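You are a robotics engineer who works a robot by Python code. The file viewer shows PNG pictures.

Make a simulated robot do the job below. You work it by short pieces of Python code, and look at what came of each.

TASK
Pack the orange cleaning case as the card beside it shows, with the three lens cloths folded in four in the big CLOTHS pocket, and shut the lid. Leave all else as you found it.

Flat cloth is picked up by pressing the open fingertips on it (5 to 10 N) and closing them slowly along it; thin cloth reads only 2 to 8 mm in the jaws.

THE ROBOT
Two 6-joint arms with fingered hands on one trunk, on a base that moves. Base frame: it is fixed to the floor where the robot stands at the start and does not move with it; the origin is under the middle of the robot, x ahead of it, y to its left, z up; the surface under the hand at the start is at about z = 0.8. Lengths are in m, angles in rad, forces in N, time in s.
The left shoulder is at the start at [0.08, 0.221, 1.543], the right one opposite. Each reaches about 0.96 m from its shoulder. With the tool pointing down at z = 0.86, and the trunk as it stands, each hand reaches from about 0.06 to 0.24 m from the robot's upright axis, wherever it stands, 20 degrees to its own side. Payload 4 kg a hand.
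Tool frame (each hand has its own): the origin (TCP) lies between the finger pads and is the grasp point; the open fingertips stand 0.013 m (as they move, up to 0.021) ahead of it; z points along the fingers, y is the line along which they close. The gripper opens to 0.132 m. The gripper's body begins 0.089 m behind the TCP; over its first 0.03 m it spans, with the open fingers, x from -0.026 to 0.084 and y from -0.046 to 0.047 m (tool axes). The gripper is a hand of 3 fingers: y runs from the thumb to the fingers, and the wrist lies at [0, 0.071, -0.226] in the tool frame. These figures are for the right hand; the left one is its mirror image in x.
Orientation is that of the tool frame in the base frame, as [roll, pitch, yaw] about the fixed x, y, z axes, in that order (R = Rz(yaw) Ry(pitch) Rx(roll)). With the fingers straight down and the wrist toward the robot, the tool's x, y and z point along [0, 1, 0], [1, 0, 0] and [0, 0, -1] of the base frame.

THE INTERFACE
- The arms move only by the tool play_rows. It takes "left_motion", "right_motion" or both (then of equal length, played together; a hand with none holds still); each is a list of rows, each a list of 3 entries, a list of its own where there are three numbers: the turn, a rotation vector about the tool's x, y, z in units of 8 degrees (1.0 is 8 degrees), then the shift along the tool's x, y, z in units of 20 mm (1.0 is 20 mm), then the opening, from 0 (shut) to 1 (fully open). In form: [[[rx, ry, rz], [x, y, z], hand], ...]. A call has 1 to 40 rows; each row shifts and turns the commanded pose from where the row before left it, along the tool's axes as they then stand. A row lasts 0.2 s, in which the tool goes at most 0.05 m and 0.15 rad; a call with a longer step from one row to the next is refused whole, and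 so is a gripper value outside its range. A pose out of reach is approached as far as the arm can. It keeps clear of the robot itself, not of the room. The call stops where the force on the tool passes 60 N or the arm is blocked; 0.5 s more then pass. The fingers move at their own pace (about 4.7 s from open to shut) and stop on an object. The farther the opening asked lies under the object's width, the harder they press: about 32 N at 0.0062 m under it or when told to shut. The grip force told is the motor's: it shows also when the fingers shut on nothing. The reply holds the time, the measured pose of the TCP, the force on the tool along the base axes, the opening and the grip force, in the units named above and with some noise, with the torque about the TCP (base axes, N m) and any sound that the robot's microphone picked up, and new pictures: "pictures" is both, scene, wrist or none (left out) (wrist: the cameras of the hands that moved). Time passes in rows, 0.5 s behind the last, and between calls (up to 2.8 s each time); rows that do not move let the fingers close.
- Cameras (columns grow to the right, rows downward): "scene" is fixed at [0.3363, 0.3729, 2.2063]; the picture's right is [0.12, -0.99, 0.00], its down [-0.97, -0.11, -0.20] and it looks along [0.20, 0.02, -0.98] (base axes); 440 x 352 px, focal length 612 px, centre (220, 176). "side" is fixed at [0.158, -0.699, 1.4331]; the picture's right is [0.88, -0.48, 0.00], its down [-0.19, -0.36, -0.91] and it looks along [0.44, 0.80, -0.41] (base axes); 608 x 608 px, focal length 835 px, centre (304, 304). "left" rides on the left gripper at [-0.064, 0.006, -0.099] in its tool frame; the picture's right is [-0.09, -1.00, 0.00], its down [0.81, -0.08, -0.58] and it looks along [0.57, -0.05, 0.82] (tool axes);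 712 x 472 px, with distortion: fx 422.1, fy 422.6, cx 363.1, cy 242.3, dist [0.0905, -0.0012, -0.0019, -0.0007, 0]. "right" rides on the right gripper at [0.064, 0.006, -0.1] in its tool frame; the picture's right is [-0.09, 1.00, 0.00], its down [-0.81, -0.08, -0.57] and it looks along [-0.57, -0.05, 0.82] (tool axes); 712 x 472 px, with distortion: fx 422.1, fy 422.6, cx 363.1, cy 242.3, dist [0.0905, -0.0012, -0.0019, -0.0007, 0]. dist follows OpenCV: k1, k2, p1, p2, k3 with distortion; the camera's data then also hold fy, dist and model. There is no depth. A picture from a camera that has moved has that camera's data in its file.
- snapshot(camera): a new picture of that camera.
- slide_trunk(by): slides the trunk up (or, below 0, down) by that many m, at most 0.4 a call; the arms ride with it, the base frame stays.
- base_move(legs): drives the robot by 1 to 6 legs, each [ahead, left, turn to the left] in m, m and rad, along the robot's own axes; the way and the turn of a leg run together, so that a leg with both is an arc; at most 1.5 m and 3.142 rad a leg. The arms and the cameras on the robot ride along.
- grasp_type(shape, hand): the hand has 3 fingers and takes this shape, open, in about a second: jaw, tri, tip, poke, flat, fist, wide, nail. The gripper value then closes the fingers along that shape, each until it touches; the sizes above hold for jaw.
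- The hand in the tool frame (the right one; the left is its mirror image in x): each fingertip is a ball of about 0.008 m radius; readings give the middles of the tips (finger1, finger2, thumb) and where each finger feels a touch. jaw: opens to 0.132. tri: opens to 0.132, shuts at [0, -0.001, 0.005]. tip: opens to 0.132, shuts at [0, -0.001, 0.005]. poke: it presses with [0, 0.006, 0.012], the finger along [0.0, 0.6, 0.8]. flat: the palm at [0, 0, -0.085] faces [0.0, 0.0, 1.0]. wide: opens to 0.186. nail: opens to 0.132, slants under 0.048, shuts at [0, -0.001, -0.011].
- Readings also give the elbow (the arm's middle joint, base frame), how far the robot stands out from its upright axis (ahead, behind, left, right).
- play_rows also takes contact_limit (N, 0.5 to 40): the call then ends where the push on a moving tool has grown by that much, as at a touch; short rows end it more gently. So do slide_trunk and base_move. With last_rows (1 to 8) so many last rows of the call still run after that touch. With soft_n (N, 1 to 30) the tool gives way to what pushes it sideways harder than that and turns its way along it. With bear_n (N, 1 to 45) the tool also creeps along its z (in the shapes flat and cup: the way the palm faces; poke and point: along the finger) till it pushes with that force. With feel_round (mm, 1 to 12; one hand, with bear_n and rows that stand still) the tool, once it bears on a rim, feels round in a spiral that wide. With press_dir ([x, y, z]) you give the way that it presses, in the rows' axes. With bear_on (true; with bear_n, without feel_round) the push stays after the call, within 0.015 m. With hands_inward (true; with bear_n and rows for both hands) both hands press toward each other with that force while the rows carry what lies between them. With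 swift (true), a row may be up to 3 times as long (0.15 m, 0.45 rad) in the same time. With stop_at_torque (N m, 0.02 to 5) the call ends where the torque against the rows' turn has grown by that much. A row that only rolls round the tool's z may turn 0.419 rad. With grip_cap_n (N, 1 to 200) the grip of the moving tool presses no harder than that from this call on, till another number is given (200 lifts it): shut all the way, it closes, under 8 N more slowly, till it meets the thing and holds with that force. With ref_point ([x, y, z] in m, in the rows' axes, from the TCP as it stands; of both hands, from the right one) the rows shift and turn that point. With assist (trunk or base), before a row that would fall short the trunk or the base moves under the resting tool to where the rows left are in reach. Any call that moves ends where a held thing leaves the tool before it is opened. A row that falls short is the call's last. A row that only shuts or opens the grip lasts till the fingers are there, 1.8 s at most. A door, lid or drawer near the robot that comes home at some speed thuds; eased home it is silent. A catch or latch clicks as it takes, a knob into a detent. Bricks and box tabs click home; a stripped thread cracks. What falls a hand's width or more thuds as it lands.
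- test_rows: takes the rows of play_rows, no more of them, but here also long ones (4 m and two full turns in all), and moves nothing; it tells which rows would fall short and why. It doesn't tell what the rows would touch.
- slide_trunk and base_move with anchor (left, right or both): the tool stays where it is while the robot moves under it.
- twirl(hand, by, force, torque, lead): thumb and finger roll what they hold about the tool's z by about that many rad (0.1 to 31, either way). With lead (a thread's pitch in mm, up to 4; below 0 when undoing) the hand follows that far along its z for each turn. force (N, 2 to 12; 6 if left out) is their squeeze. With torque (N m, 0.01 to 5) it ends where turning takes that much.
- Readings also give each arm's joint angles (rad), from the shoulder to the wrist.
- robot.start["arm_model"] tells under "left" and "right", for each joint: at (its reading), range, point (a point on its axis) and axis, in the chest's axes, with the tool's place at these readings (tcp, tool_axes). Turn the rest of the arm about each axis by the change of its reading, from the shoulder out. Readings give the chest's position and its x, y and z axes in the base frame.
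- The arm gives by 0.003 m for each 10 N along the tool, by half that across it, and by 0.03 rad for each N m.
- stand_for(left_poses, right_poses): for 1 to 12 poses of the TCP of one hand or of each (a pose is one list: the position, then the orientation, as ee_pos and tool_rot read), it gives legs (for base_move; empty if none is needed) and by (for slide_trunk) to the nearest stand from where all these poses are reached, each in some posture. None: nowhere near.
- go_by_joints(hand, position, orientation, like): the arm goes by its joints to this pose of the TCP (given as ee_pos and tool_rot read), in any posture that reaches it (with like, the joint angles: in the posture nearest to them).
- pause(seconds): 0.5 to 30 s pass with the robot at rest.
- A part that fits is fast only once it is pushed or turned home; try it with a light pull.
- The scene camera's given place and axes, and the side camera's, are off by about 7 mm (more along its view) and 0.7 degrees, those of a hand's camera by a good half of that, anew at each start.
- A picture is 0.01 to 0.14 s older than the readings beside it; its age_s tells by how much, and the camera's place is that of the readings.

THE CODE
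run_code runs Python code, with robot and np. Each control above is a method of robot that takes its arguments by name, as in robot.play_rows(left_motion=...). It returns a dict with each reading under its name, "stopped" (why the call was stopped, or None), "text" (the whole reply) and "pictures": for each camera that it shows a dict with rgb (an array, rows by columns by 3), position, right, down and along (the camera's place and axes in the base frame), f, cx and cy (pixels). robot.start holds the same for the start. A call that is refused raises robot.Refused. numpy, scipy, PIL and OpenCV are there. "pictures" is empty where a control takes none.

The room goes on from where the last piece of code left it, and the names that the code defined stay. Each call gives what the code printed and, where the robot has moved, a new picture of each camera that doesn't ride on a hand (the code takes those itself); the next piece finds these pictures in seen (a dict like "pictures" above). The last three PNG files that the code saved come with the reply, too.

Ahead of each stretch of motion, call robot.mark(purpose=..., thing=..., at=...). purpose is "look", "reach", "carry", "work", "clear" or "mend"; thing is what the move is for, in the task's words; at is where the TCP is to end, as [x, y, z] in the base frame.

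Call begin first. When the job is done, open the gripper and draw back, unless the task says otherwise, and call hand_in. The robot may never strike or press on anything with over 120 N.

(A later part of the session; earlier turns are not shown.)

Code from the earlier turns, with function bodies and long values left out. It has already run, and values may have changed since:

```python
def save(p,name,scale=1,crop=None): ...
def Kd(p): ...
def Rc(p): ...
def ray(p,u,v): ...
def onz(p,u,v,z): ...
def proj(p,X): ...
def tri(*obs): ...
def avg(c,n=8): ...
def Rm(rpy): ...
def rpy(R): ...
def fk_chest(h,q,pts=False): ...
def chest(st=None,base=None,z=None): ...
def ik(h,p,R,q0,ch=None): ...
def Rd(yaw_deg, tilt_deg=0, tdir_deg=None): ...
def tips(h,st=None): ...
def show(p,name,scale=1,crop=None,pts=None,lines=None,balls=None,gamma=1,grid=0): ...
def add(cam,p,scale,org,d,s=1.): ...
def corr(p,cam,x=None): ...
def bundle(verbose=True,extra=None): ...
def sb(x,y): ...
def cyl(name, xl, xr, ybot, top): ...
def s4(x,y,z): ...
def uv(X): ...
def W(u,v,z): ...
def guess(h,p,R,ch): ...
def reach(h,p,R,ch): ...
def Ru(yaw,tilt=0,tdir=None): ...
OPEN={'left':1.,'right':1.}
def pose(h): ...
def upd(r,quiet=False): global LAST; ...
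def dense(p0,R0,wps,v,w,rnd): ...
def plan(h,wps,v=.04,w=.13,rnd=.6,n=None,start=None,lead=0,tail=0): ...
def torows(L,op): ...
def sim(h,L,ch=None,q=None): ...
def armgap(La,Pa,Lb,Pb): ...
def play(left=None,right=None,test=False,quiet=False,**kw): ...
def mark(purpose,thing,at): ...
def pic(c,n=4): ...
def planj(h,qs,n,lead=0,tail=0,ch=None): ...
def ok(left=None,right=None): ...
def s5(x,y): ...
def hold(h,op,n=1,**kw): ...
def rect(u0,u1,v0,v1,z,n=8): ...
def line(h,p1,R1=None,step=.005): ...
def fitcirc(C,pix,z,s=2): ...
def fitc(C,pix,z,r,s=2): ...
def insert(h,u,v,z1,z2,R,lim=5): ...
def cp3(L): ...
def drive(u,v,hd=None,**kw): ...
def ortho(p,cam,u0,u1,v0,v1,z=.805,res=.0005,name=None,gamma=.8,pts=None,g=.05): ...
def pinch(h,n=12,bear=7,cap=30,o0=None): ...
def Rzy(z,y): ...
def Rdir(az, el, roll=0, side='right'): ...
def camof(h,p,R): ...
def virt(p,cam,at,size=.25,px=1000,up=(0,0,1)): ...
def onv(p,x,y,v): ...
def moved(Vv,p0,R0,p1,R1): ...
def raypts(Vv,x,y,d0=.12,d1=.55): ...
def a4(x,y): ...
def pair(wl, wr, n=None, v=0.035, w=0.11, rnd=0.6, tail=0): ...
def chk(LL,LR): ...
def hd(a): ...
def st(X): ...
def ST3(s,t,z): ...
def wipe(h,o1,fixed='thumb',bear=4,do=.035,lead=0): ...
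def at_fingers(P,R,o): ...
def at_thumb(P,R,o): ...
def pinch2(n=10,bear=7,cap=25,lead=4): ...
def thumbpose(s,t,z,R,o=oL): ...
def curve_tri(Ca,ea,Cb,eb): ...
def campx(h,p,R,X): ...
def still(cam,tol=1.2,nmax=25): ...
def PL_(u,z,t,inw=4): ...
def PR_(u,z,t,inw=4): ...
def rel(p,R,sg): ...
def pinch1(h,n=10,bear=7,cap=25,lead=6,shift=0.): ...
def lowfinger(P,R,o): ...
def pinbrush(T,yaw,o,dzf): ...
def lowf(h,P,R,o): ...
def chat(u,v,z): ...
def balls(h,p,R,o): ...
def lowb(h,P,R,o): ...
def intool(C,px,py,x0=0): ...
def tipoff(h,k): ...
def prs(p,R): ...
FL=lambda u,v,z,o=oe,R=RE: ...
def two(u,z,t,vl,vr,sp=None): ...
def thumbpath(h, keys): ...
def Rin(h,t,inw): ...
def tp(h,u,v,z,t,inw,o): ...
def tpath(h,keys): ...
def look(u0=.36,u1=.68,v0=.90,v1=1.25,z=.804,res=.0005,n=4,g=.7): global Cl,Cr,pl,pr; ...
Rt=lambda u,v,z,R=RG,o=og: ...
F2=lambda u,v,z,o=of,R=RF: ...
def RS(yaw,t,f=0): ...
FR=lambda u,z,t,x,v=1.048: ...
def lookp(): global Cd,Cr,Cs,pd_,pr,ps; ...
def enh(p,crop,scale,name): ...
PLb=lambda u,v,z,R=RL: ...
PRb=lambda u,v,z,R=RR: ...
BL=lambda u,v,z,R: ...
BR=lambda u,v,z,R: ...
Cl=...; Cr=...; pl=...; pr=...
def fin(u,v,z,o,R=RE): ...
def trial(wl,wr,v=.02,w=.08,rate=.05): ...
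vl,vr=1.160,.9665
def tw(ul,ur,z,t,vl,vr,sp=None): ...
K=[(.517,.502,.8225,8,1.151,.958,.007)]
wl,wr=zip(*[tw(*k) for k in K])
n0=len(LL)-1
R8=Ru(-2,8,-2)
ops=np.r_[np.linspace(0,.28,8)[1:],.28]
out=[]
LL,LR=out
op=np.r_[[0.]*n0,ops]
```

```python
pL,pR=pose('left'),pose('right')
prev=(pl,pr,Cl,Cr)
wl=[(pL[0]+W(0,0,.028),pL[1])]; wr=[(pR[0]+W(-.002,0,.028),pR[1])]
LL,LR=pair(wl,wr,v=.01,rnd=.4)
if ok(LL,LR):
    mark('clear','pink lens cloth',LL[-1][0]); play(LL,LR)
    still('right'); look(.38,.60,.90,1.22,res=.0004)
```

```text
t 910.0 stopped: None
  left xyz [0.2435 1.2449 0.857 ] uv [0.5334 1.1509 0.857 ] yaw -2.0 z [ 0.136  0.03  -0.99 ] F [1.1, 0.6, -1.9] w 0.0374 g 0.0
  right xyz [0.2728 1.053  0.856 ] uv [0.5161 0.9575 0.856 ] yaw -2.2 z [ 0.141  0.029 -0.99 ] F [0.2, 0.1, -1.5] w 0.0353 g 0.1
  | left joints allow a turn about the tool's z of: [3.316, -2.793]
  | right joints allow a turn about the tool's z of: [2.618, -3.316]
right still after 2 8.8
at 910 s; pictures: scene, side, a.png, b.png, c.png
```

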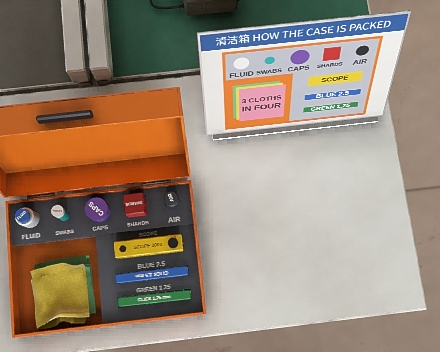

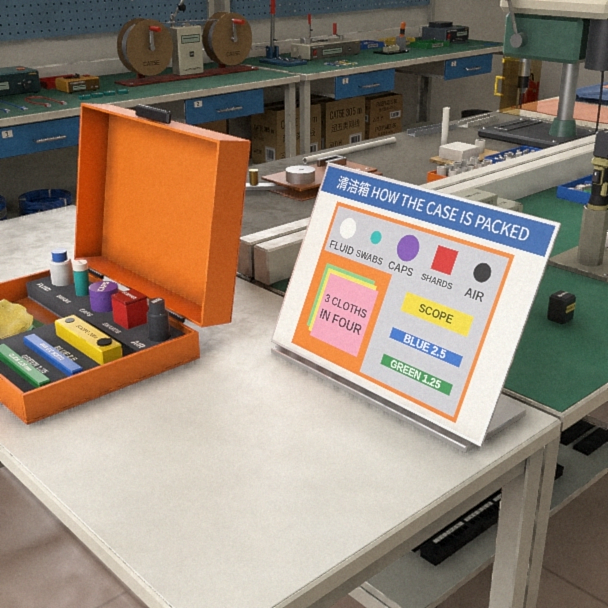

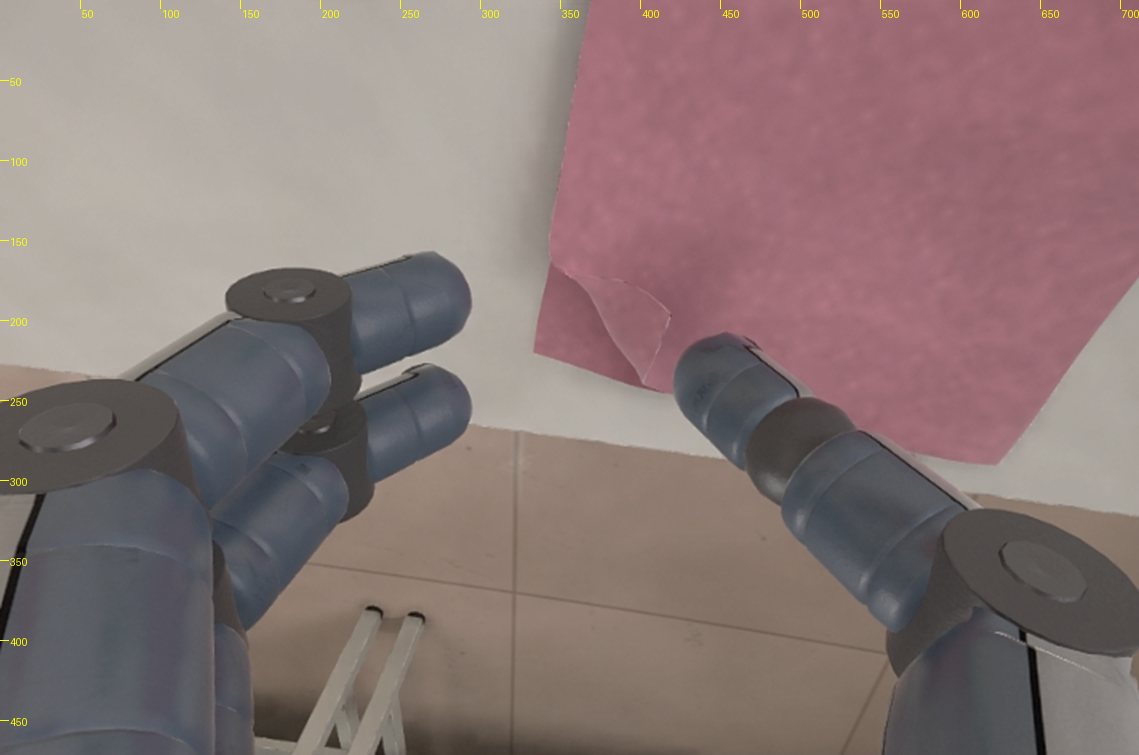

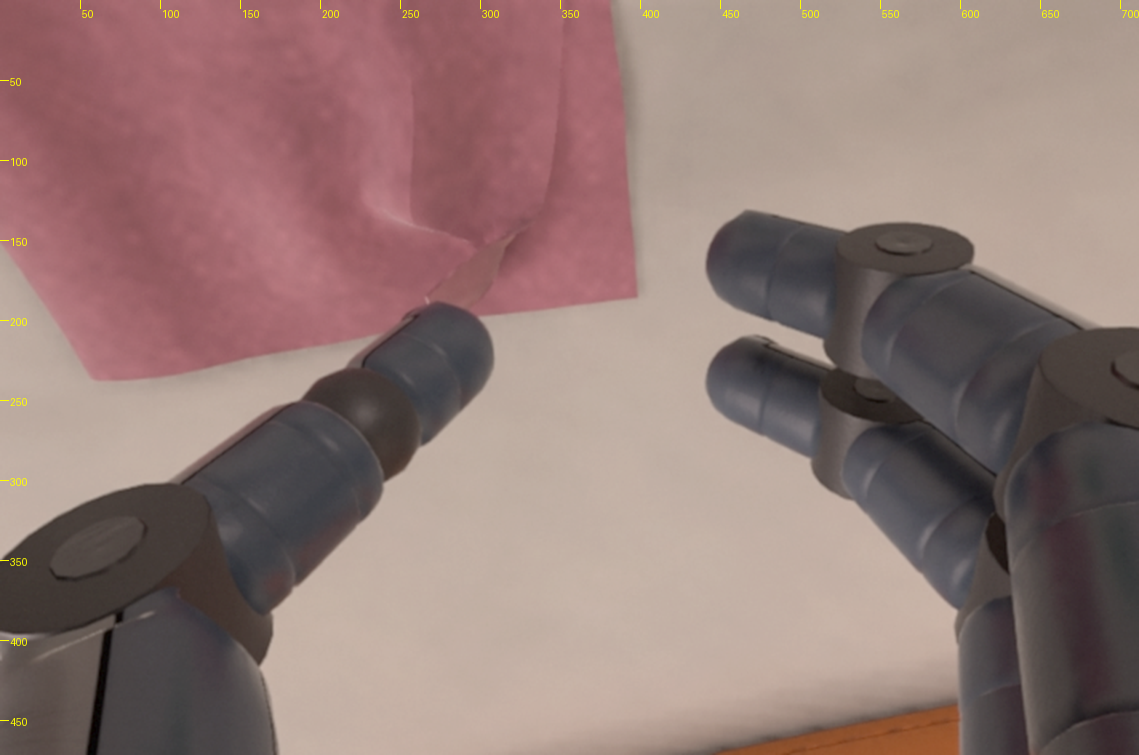

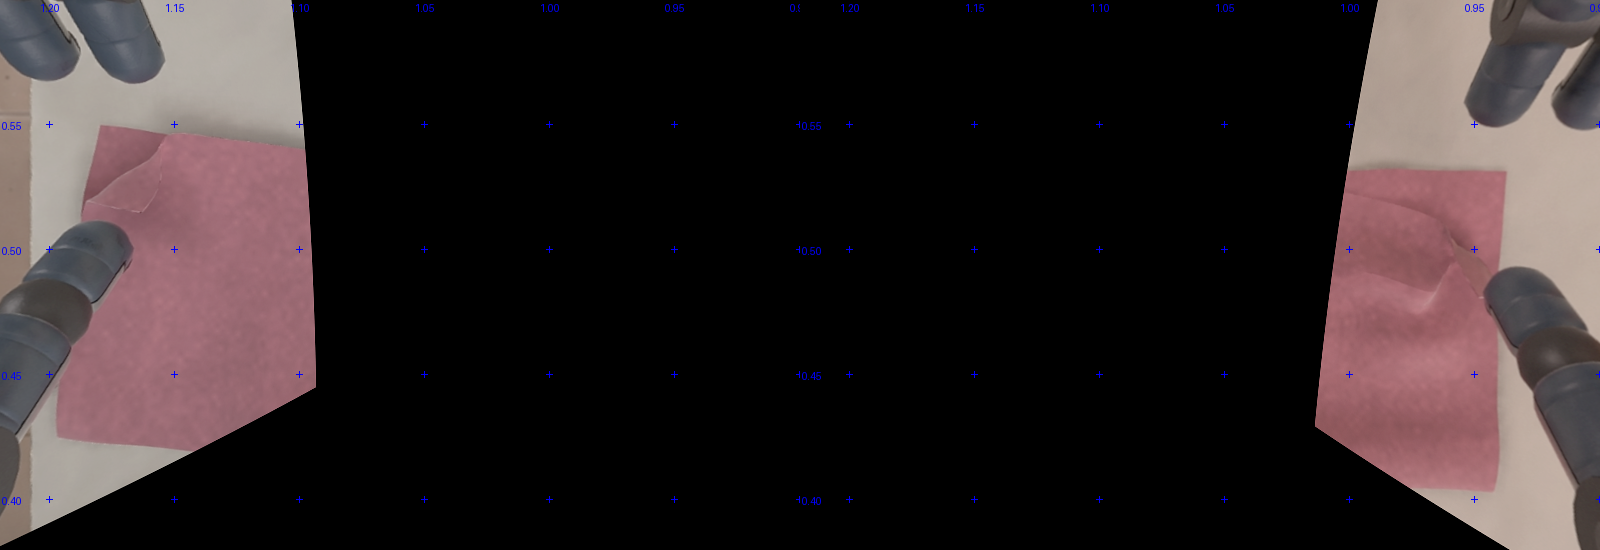

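```python
for nm,a,b in [('tip',(415.5,238.5),(418.5,197)),('foldend',(397,282),(402,240)),('lowcorner',(318,258),(333,220))]:
    X,e=tri((prev[2],*a),(Cl,*b)); print(nm,uv(X).round(4),e)
for nm,a,b in [('ridge',(204,160),(232,128)),('lowcorner',(408,220.5),(398,185.5)),('neck',(282,186),(298,153))]:
    X,e=tri((prev[3],*a),(Cr,*b)); print(nm,uv(X).round(4),e)
for z in (.81,.82,.83): print(z,uv(onz(Cr,266,186,z)).round(4))
show(Cr,'a.png',scale=5,crop=(180,60,420,240),gamma=.7,grid=20); show(prev[3],'b.png',scale=5,crop=(160,90,420,270),gamma=.7,grid=20); show(Cl,'c.png',scale=5,crop=(300,120,480,280),gamma=.7,grid=20)
```

```text
tip [0.5158 1.1581 0.8146] [0.0003, 0.0003]
foldend [0.5195 1.1843 0.806 ] [0.0003, 0.0003]
lowcorner [0.5507 1.1821 0.8005] [0.0002, 0.0002]
ridge [0.4781 0.9769 0.8167] [0.001, 0.001]
lowcorner [0.5324 0.9351 0.799 ] [0.0002, 0.0002]
neck [0.4953 0.9629 0.8113] [0.0014, 0.0014]
0.81 [0.4821 0.9513 0.81  ]
0.82 [0.4838 0.9561 0.82  ]
0.83 [0.4856 0.9609 0.83  ]
at 910 s; pictures: a.png, b.png, c.png
```

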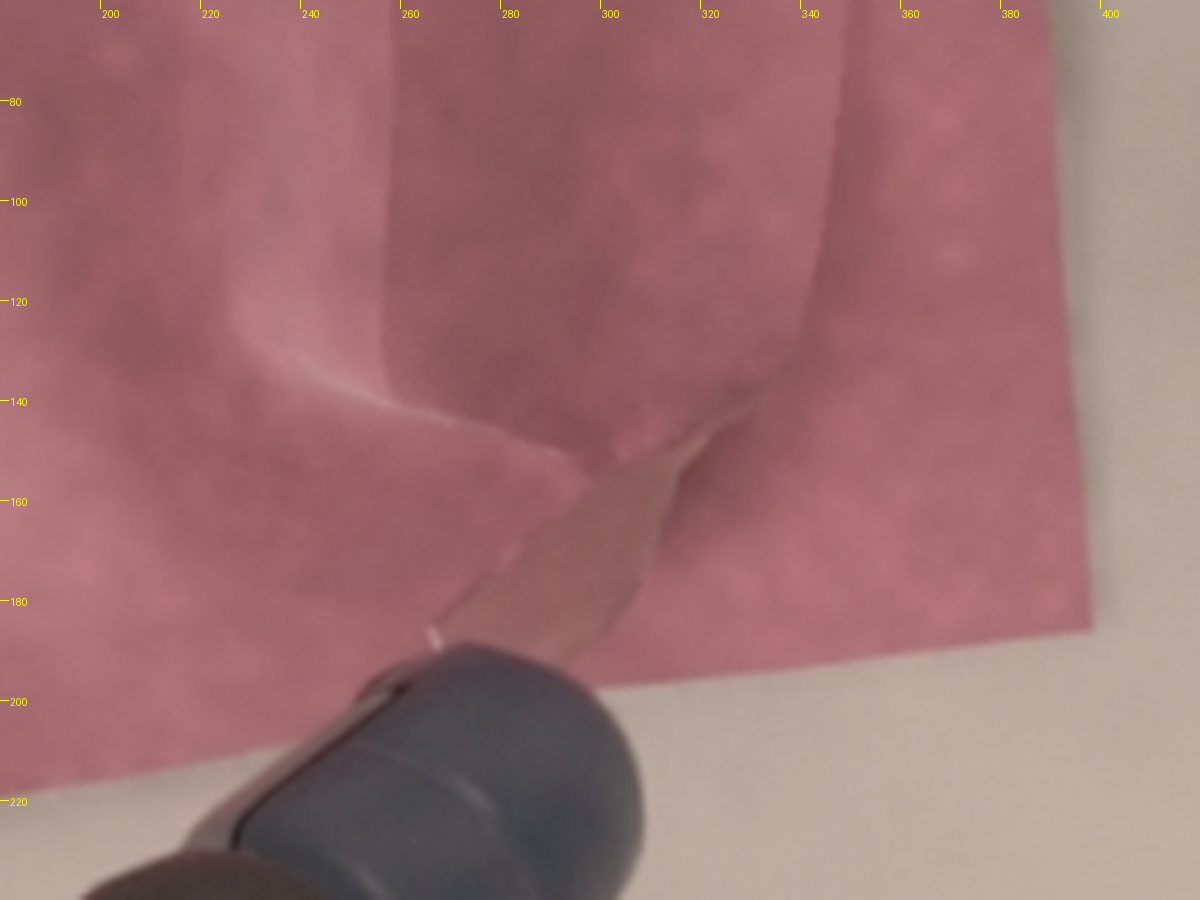

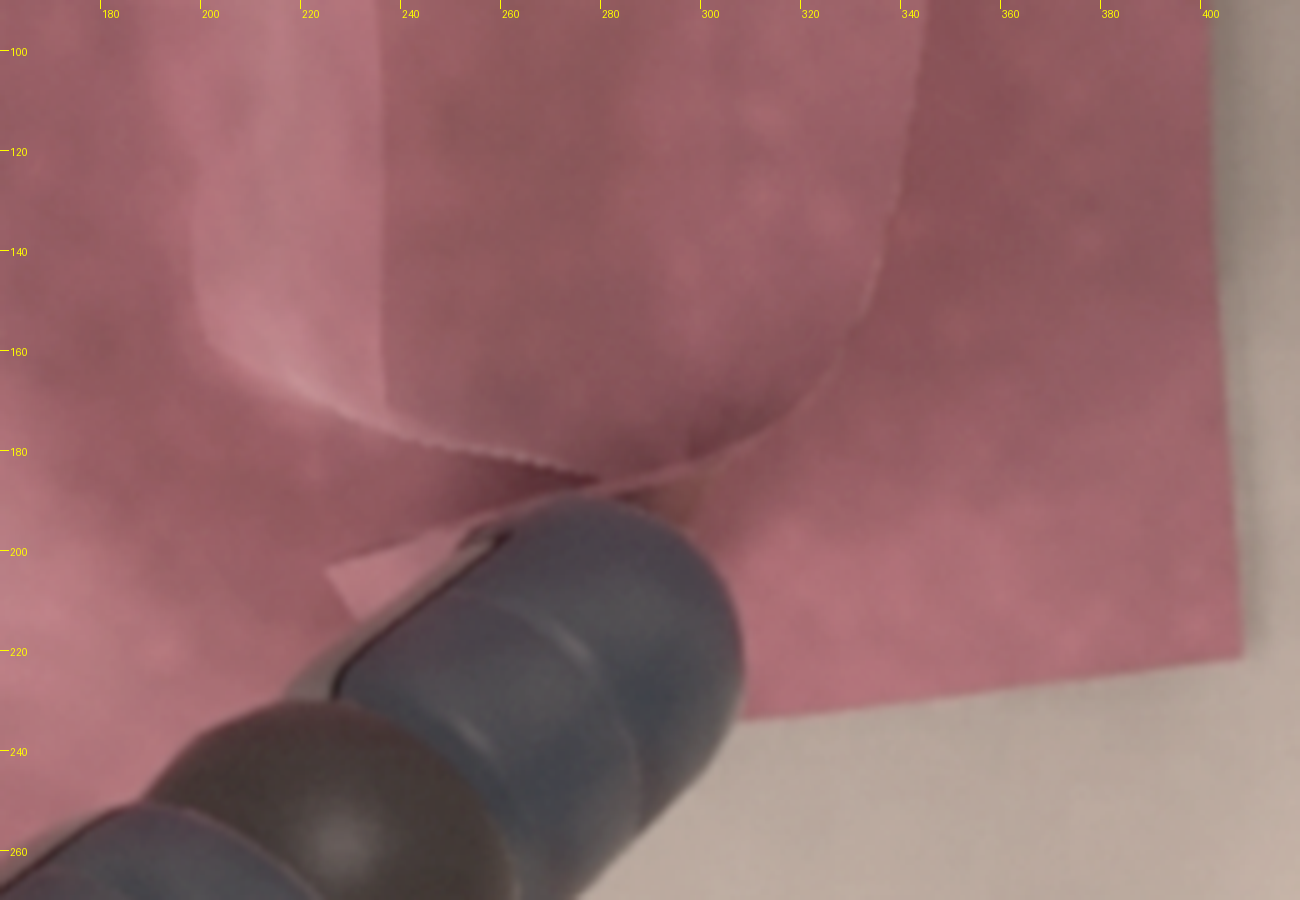

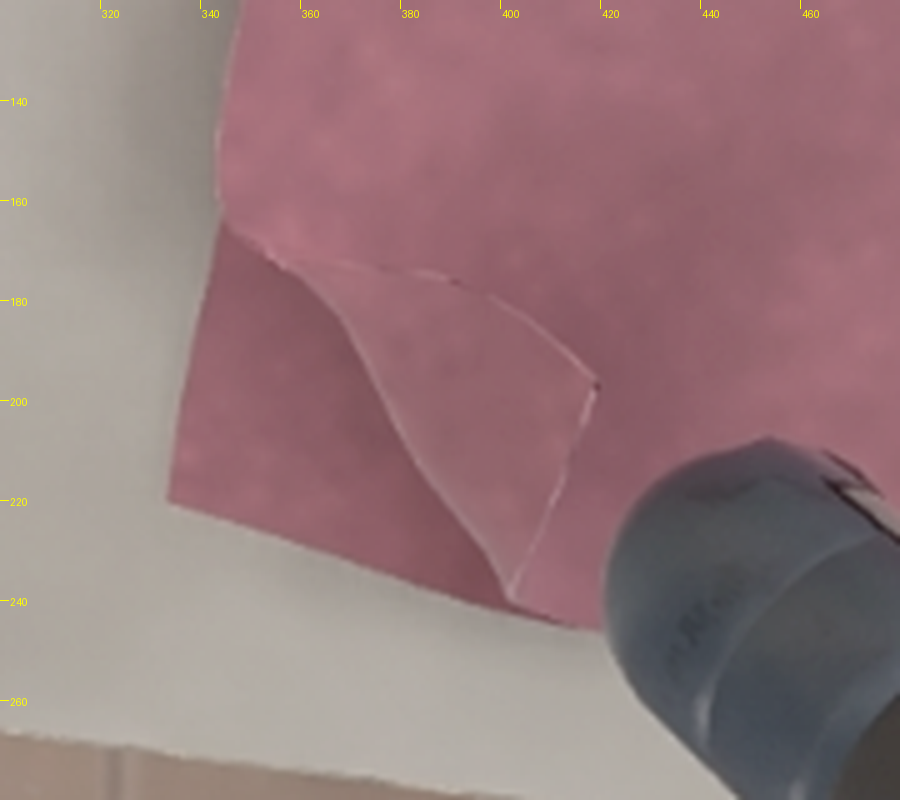

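```python
R15=Ru(-8,15,-8); o=OPEN['right']
TT=lambda u,v,z,R=R15:(at_thumb(W(u,v,z),R,o),R)
wp=[TT(.465,.962,.838),TT(.463,.962,.8150)+(.008,),TT(.470,.960,.8135)+(.006,),TT(.505,.949,.8135)+(.008,),TT(.523,.942,.817)+(.008,),TT(.53,.938,.845)+(.012,)]
L=plan('right',wp,v=.014,rnd=.4); print(len(L))
for p,R in L: print(balls('right',p,R,o))
if ok(right=L):
    mark('mend','pink lens cloth',L[-1][0]); play(right=L)
    still('right'); look(.38,.60,.90,1.22,res=.0004)
```

```text
19
[array([0.543, 0.968, 0.855]), array([0.543, 0.945, 0.855]), array([0.49 , 0.959, 0.848])]
[array([0.54 , 0.968, 0.854]), array([0.539, 0.944, 0.854]), array([0.486, 0.959, 0.847])]
[array([0.529, 0.967, 0.853]), array([0.527, 0.944, 0.853]), array([0.475, 0.961, 0.842])]
[array([0.52 , 0.967, 0.849]), array([0.516, 0.943, 0.849]), array([0.466, 0.962, 0.837])]
[array([0.518, 0.967, 0.842]), array([0.514, 0.943, 0.842]), array([0.464, 0.962, 0.829])]
[array([0.517, 0.967, 0.835]), array([0.514, 0.943, 0.835]), array([0.464, 0.962, 0.822])]
[array([0.518, 0.966, 0.829]), array([0.514, 0.942, 0.829]), array([0.464, 0.962, 0.816])]
[array([0.523, 0.965, 0.827]), array([0.519, 0.941, 0.827]), array([0.469, 0.96 , 0.814])]
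[array([0.53 , 0.963, 0.827]), array([0.526, 0.939, 0.827]), array([0.476, 0.958, 0.814])]
[array([0.537, 0.96 , 0.826]), array([0.533, 0.937, 0.826]), array([0.483, 0.956, 0.814])]
[array([0.544, 0.958, 0.826]), array([0.541, 0.934, 0.826]), array([0.491, 0.954, 0.814])]
[array([0.551, 0.956, 0.826]), array([0.548, 0.932, 0.826]), array([0.498, 0.951, 0.814])]
[array([0.559, 0.954, 0.827]), array([0.555, 0.93 , 0.827]), array([0.505, 0.949, 0.814])]
[array([0.566, 0.951, 0.828]), array([0.562, 0.927, 0.828]), array([0.512, 0.946, 0.815])]
[array([0.573, 0.948, 0.829]), array([0.569, 0.924, 0.829]), array([0.519, 0.944, 0.816])]
[array([0.578, 0.946, 0.835]), array([0.574, 0.922, 0.835]), array([0.524, 0.941, 0.822])]
[array([0.58 , 0.944, 0.846]), array([0.577, 0.921, 0.846]), array([0.527, 0.94 , 0.833])]
[array([0.583, 0.943, 0.856]), array([0.58 , 0.919, 0.856]), array([0.529, 0.938, 0.843])]
[array([0.584, 0.943, 0.858]), array([0.58 , 0.919, 0.858]), array([0.53 , 0.938, 0.845])]
t 914.2 stopped: None
  left xyz [0.2432 1.2446 0.8566] uv [0.5331 1.1507 0.8566] yaw -2.0 z [ 0.134  0.031 -0.991] F [1.0, 0.4, -1.5] w 0.0374 g 0.1
  right xyz [0.3172 1.04   0.8565] uv [0.5561 0.9343 0.8565] yaw -7.8 z [ 0.257  0.029 -0.966] F [0.2, -0.1, -1.3] w 0.0354 g 0.0
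  | right joints allow a turn about the tool's z of: [2.618, -3.316]
right still after 0 3.3
at 914 s; pictures: scene, side, a.png, b.png, c.png
```

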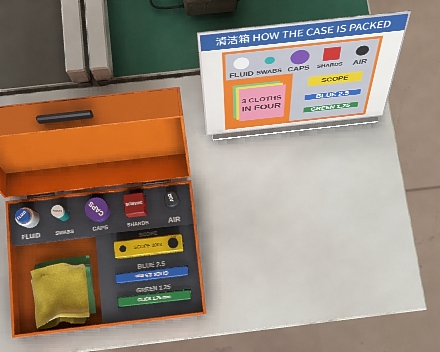

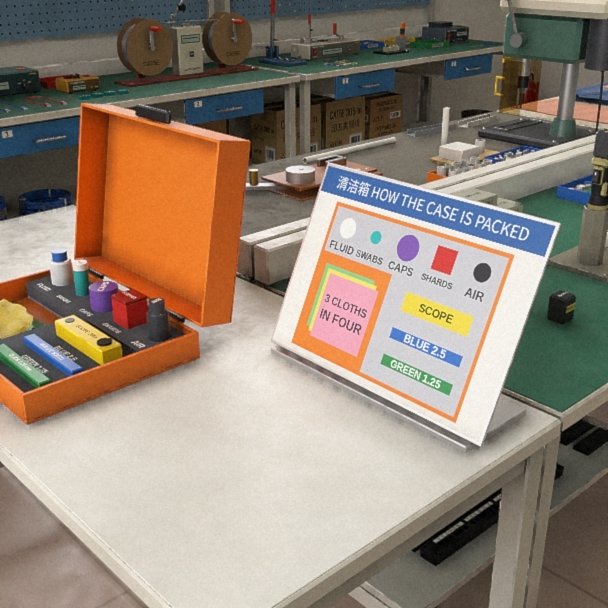

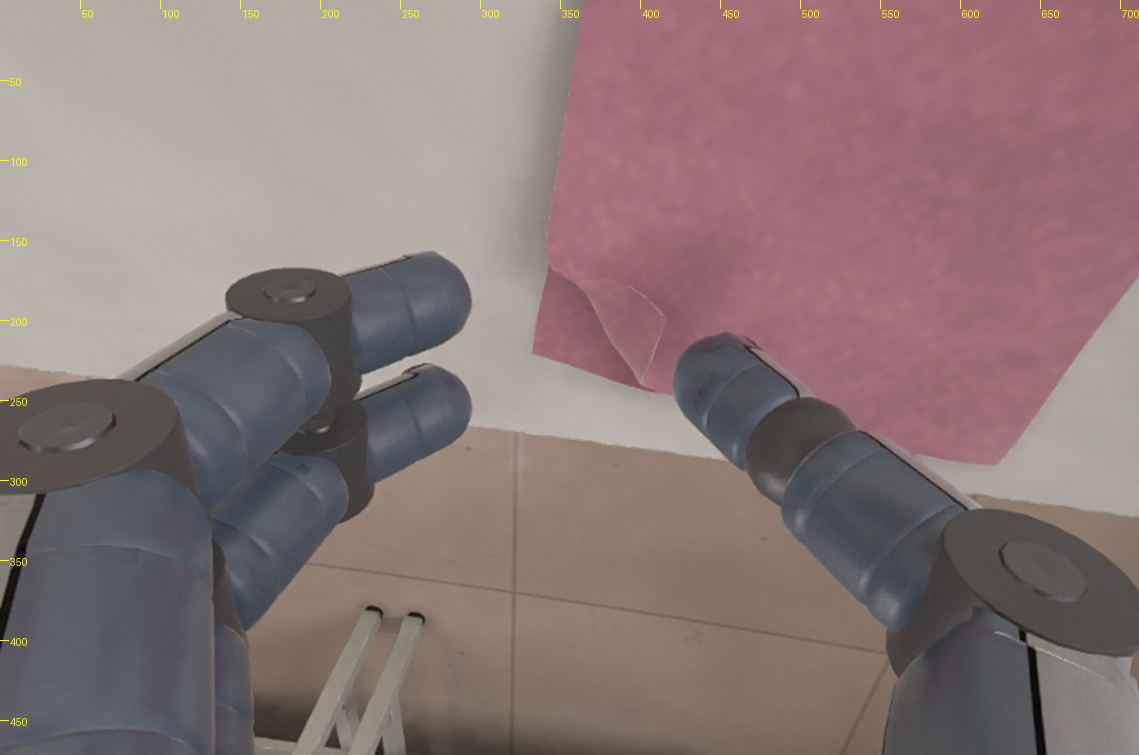

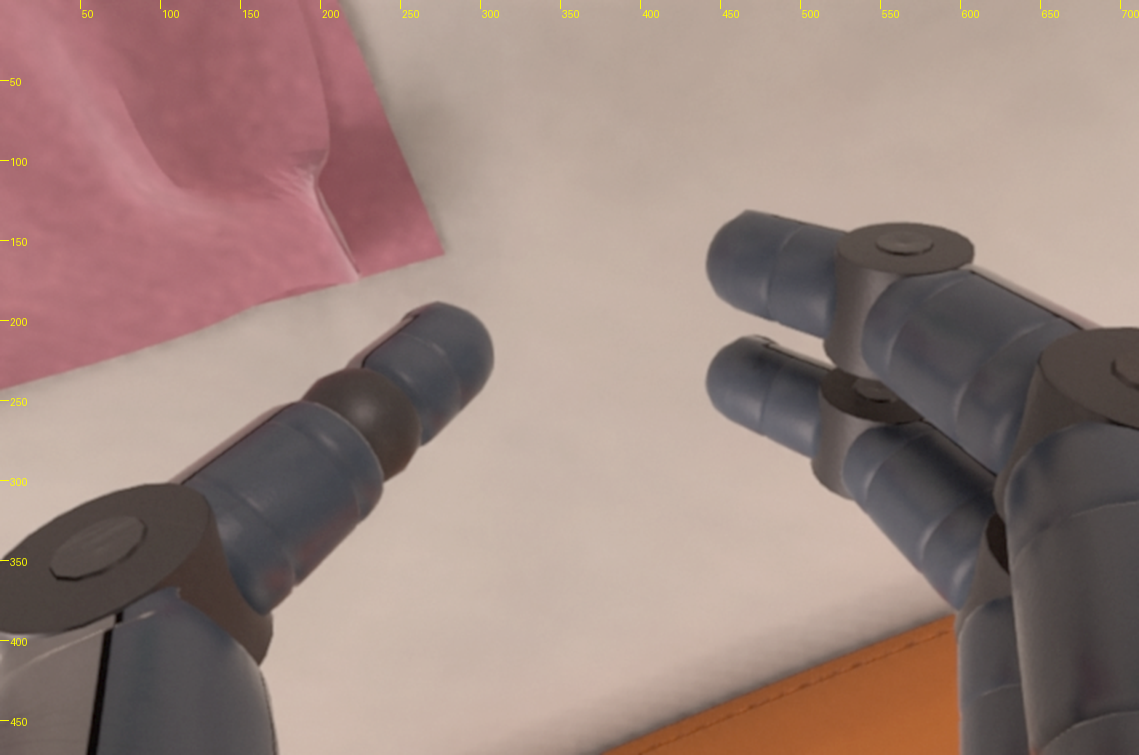

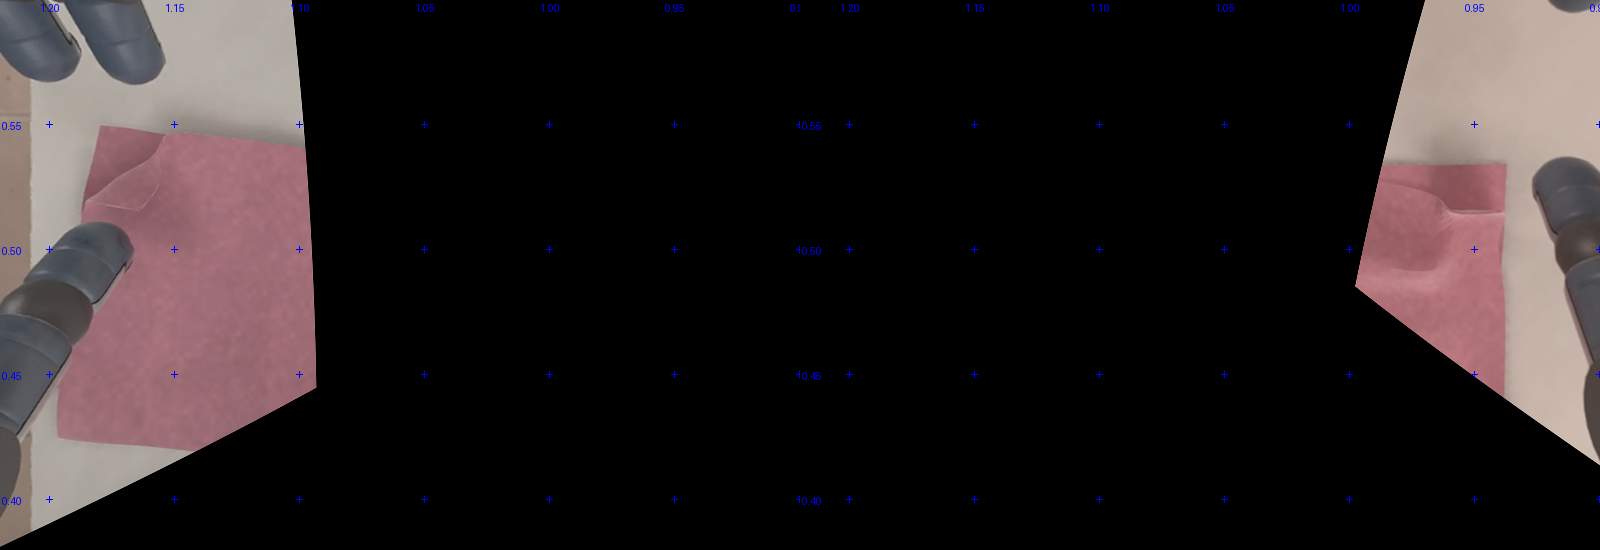

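```python
RE=Ru(-95,38,-95); oe=.55
wl=[(W(.515,1.175,.89),Ru(-35,14,-55)),(W(.492,1.20,.875),Ru(-80,30,-88)),fin(.486,1.163,.875,oe,RE),fin(.486,1.163,.832,oe,RE)+(.014,)]
wr=[(W(.535,.915,.89),Ru(-18,27,15)),(W(.50,.885,.915),Ru(-33,44,35)),(W(.475,.865,.925),Ru(-43,56,44)),(W(.47,.86,.925),Ru(-45,58,45))]
LL,LR=pair(wl,wr,v=.025,w=.11); n=len(LL)-1; print(n); chk(LL,LR)
opl=np.minimum(oe,.28+np.arange(1,n+1)*.03); opr=np.full(n,OPEN['right'])
for i in range(0,n): print(i,balls('left',*LL[i+1],opl[i]))
print(ok((LL,opl),(LR,opr)))
```

```text
22
left rows 22 maxerr 0.0000 minmargin 0.02 at 6 min elbow 0.92 q [-0.    0.18  0.    1.09 -0.04 -1.26 -1.64]
right rows 22 maxerr 0.0000 minmargin 0.09 at 22 min elbow 1.01 q [ 0.5  -0.03  0.    1.38  1.02 -1.92 -0.04]
armgap 0.213 tcp dist 0.218..0.361
0 [array([0.562, 1.162, 0.856]), array([0.561, 1.138, 0.856]), array([0.504, 1.153, 0.849])]
1 [array([0.563, 1.162, 0.861]), array([0.56 , 1.139, 0.861]), array([0.5  , 1.158, 0.853])]
2 [array([0.562, 1.163, 0.867]), array([0.557, 1.14 , 0.868]), array([0.496, 1.165, 0.858])]
3 [array([0.561, 1.163, 0.874]), array([0.553, 1.14 , 0.875]), array([0.492, 1.173, 0.863])]
4 [array([0.559, 1.163, 0.881]), array([0.549, 1.141, 0.882]), array([0.488, 1.181, 0.868])]
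5 [array([0.557, 1.162, 0.887]), array([0.545, 1.142, 0.889]), array([0.485, 1.19 , 0.873])]
6 [array([0.554, 1.161, 0.892]), array([0.54 , 1.142, 0.894]), array([0.482, 1.198, 0.875])]
7 [array([0.551, 1.16 , 0.893]), array([0.535, 1.142, 0.895]), array([0.481, 1.205, 0.872])]
8 [array([0.547, 1.158, 0.893]), array([0.529, 1.142, 0.896]), array([0.479, 1.212, 0.868])]
9 [array([0.541, 1.158, 0.893]), array([0.522, 1.144, 0.896]), array([0.48 , 1.218, 0.865])]
10 [array([0.535, 1.158, 0.893]), array([0.514, 1.146, 0.895]), array([0.481, 1.223, 0.861])]
11 [array([0.529, 1.158, 0.892]), array([0.507, 1.149, 0.895]), array([0.482, 1.227, 0.857])]
12 [array([0.522, 1.159, 0.892]), array([0.499, 1.152, 0.894]), array([0.483, 1.231, 0.854])]
13 [array([0.515, 1.161, 0.892]), array([0.492, 1.156, 0.893]), array([0.484, 1.235, 0.85 ])]
14 [array([0.509, 1.161, 0.889]), array([0.486, 1.159, 0.89 ]), array([0.486, 1.236, 0.844])]
15 [array([0.505, 1.161, 0.884]), array([0.481, 1.16 , 0.885]), array([0.488, 1.236, 0.835])]
16 [array([0.501, 1.162, 0.878]), array([0.477, 1.163, 0.878]), array([0.491, 1.235, 0.826])]
17 [array([0.498, 1.162, 0.869]), array([0.474, 1.164, 0.869]), array([0.492, 1.234, 0.815])]
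18 [array([0.498, 1.162, 0.856]), array([0.474, 1.164, 0.856]), array([0.492, 1.234, 0.801])]
19 [array([0.498, 1.162, 0.842]), array([0.474, 1.164, 0.842]), array([0.492, 1.234, 0.788])]
20 [array([0.498, 1.162, 0.834]), array([0.474, 1.164, 0.834]), array([0.492, 1.234, 0.779])]
21 [array([0.498, 1.162, 0.832]), array([0.474, 1.164, 0.832]), array([0.492, 1.234, 0.778])]
True
at 914 s; pictures: scene, side
```

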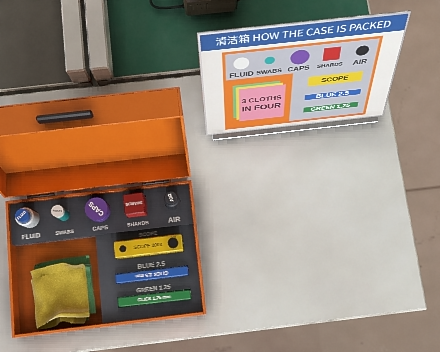

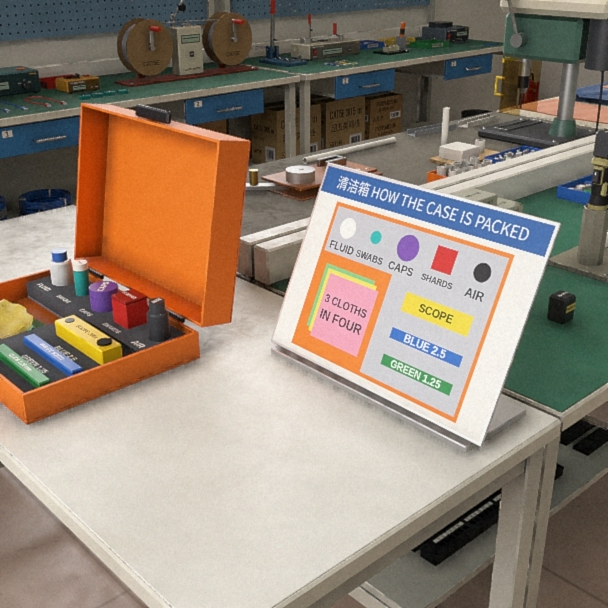

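```python
mark('reach','pink lens cloth',LL[-1][0]); play((LL,opl),(LR,opr))
print([uv(np.array(t)).round(4) for t in tips('left')])
look(.36,.62,.90,1.25,res=.0004)
```

```text
t 919.1 stopped: None
  left xyz [0.1886 1.2829 0.8086] uv [0.4892 1.2009 0.8086] yaw -94.9 z [ 0.095 -0.609 -0.788] F [0.5, 0.4, -1.0] w 0.0716 g 0.0
  right xyz [0.2516 0.9474 0.925 ] uv [0.4703 0.86   0.925 ] yaw -44.8 z [ 0.438  0.726 -0.53 ] F [-1.0, -1.7, 0.2] w 0.0354 g 0.1
  | left joints allow a turn about the tool's z of: [1.047, -1.222]
  | right joints allow a turn about the tool's z of: [2.967, -2.967]
[array([0.4733, 1.1648, 0.8304]), array([0.4979, 1.1628, 0.8311]), array([0.4916, 1.2336, 0.778 ])]
at 919 s; pictures: scene, side, a.png, b.png, c.png
```

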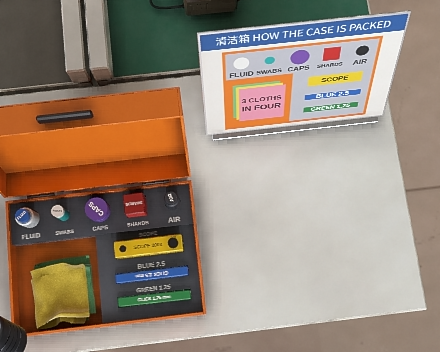

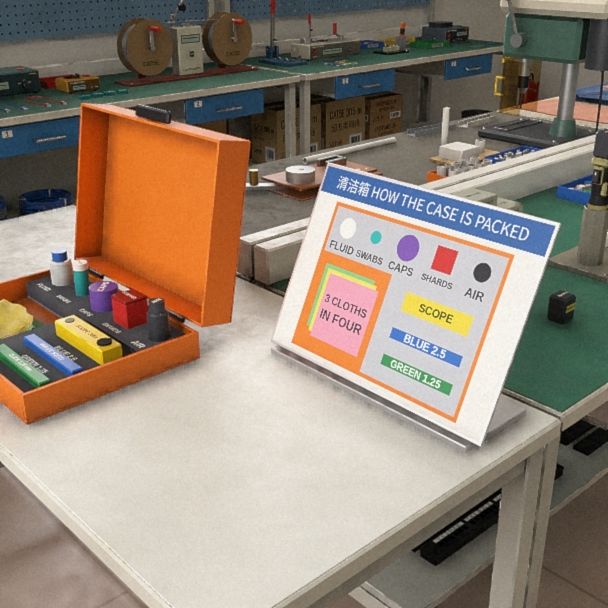

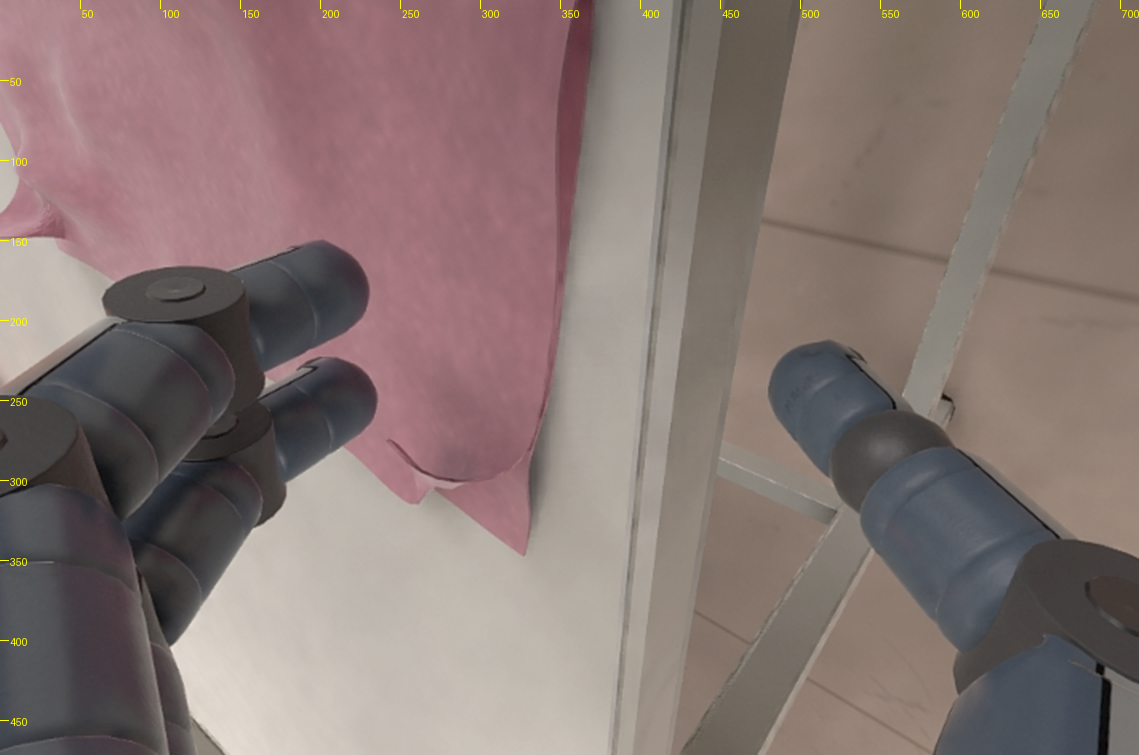

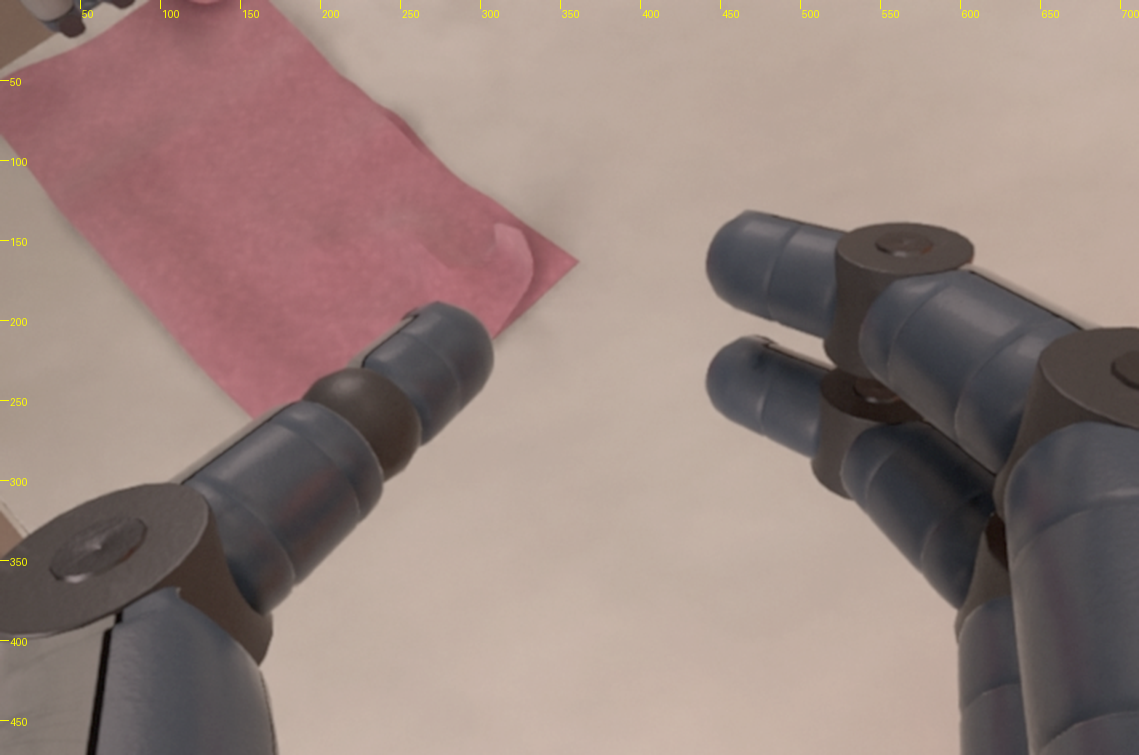

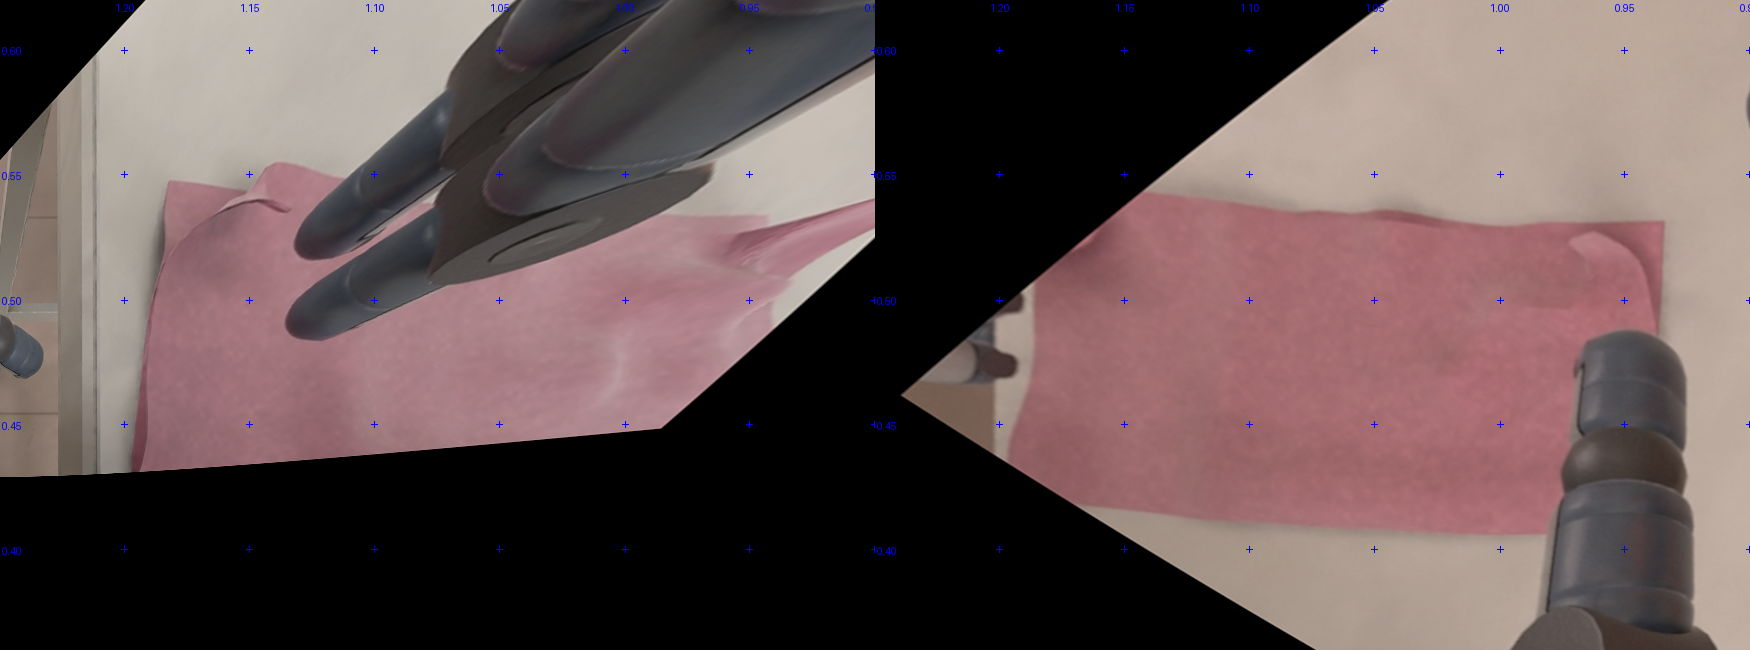

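```python
show(Cr,'a.png',scale=7,crop=(240,100,380,220),gamma=.7,grid=20); show(Cl,'b.png',scale=8,crop=(0,80,120,200),gamma=.7,grid=20)
```

```text
at 919 s; pictures: a.png, b.png
```

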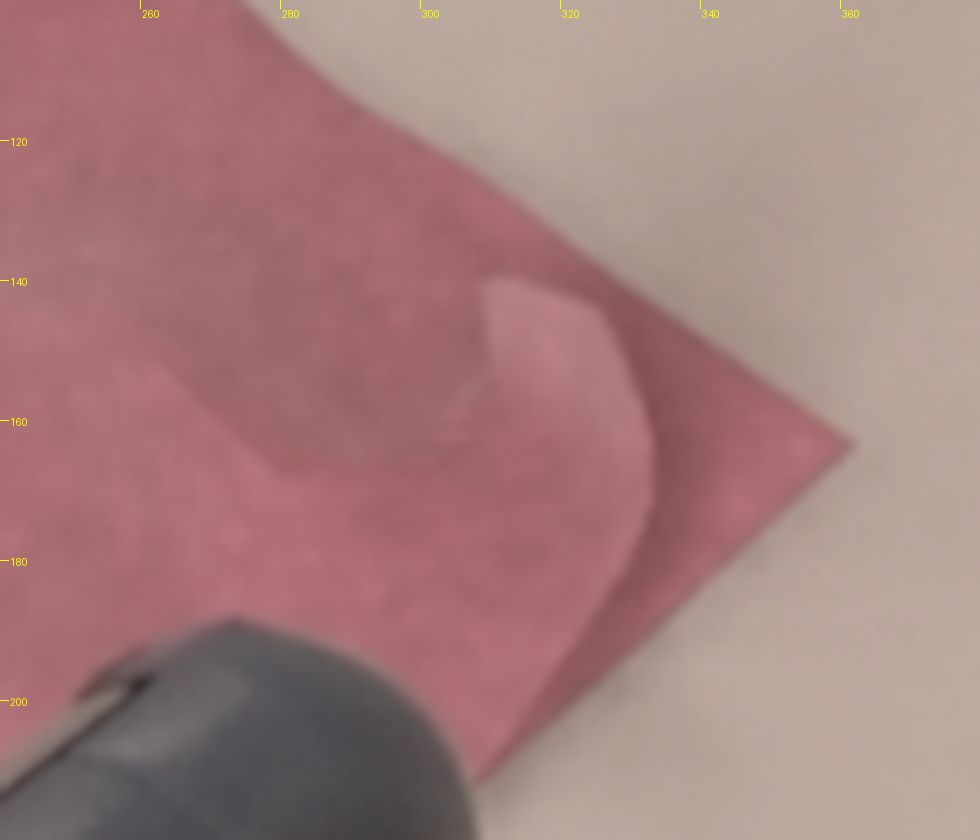

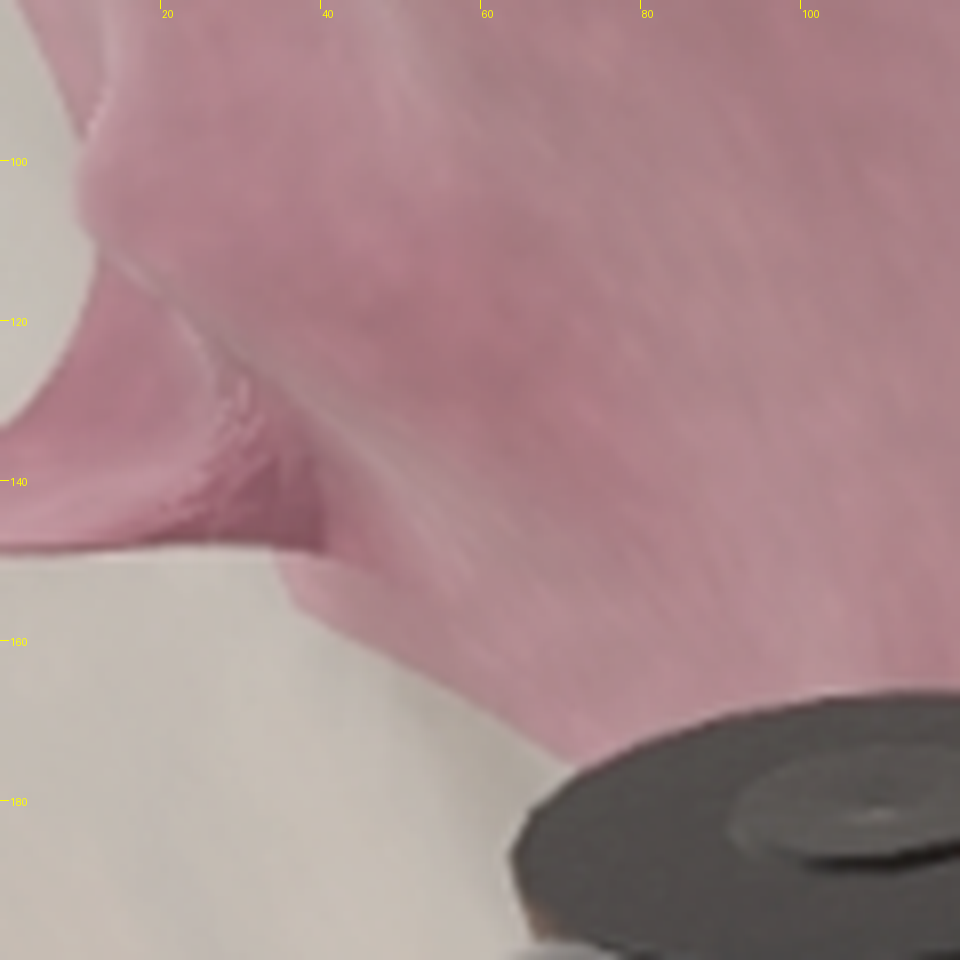

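```python
L=plan('left',[fin(.486,1.164,.8135,oe,RE)+(.008,)],rnd=.3)
mark('reach','pink lens cloth',L[-1][0]); play(left=L,quiet=True)
m=11; s=np.r_[[0]*3,np.arange(1,m+1)/m,1]; op=oe-(oe-.19)*s
L=[pose('left')]+[fin(.486+.003*x,1.164+.038*x,.8135,o,RE) for x,o in zip(s,op)]
if ok(left=(L,op)):
    mark('work','pink lens cloth',L[-1][0]); play(left=(L,op),bear_n=4,press_dir=[float(x) for x in RE.T@[0,0,-1]],grip_cap_n=25)
    print([uv(np.array(t)).round(4) for t in tips('left')])
    look(.36,.62,.90,1.27,res=.0004)
```

```text
t 924.3 stopped: None
  left xyz [0.1857 1.3034 0.7983] uv [0.4912 1.2215 0.7983] yaw -95.3 z [ 0.093 -0.613 -0.785] F [0.8, -1.0, 4.1] w 0.0257 g 0.1
  right xyz [0.2512 0.9471 0.9254] uv [0.4699 0.8598 0.9254] yaw -44.8 z [ 0.437  0.726 -0.53 ] F [-0.8, -1.4, -0.1] w 0.0354 g 0.0
  | left joints allow a turn about the tool's z of: [1.047, -1.047]
[array([0.4779, 1.2015, 0.8086]), array([0.5011, 1.1994, 0.8084]), array([0.4926, 1.2337, 0.7849])]
at 925 s; pictures: scene, side, a.png, b.png, c.png
```

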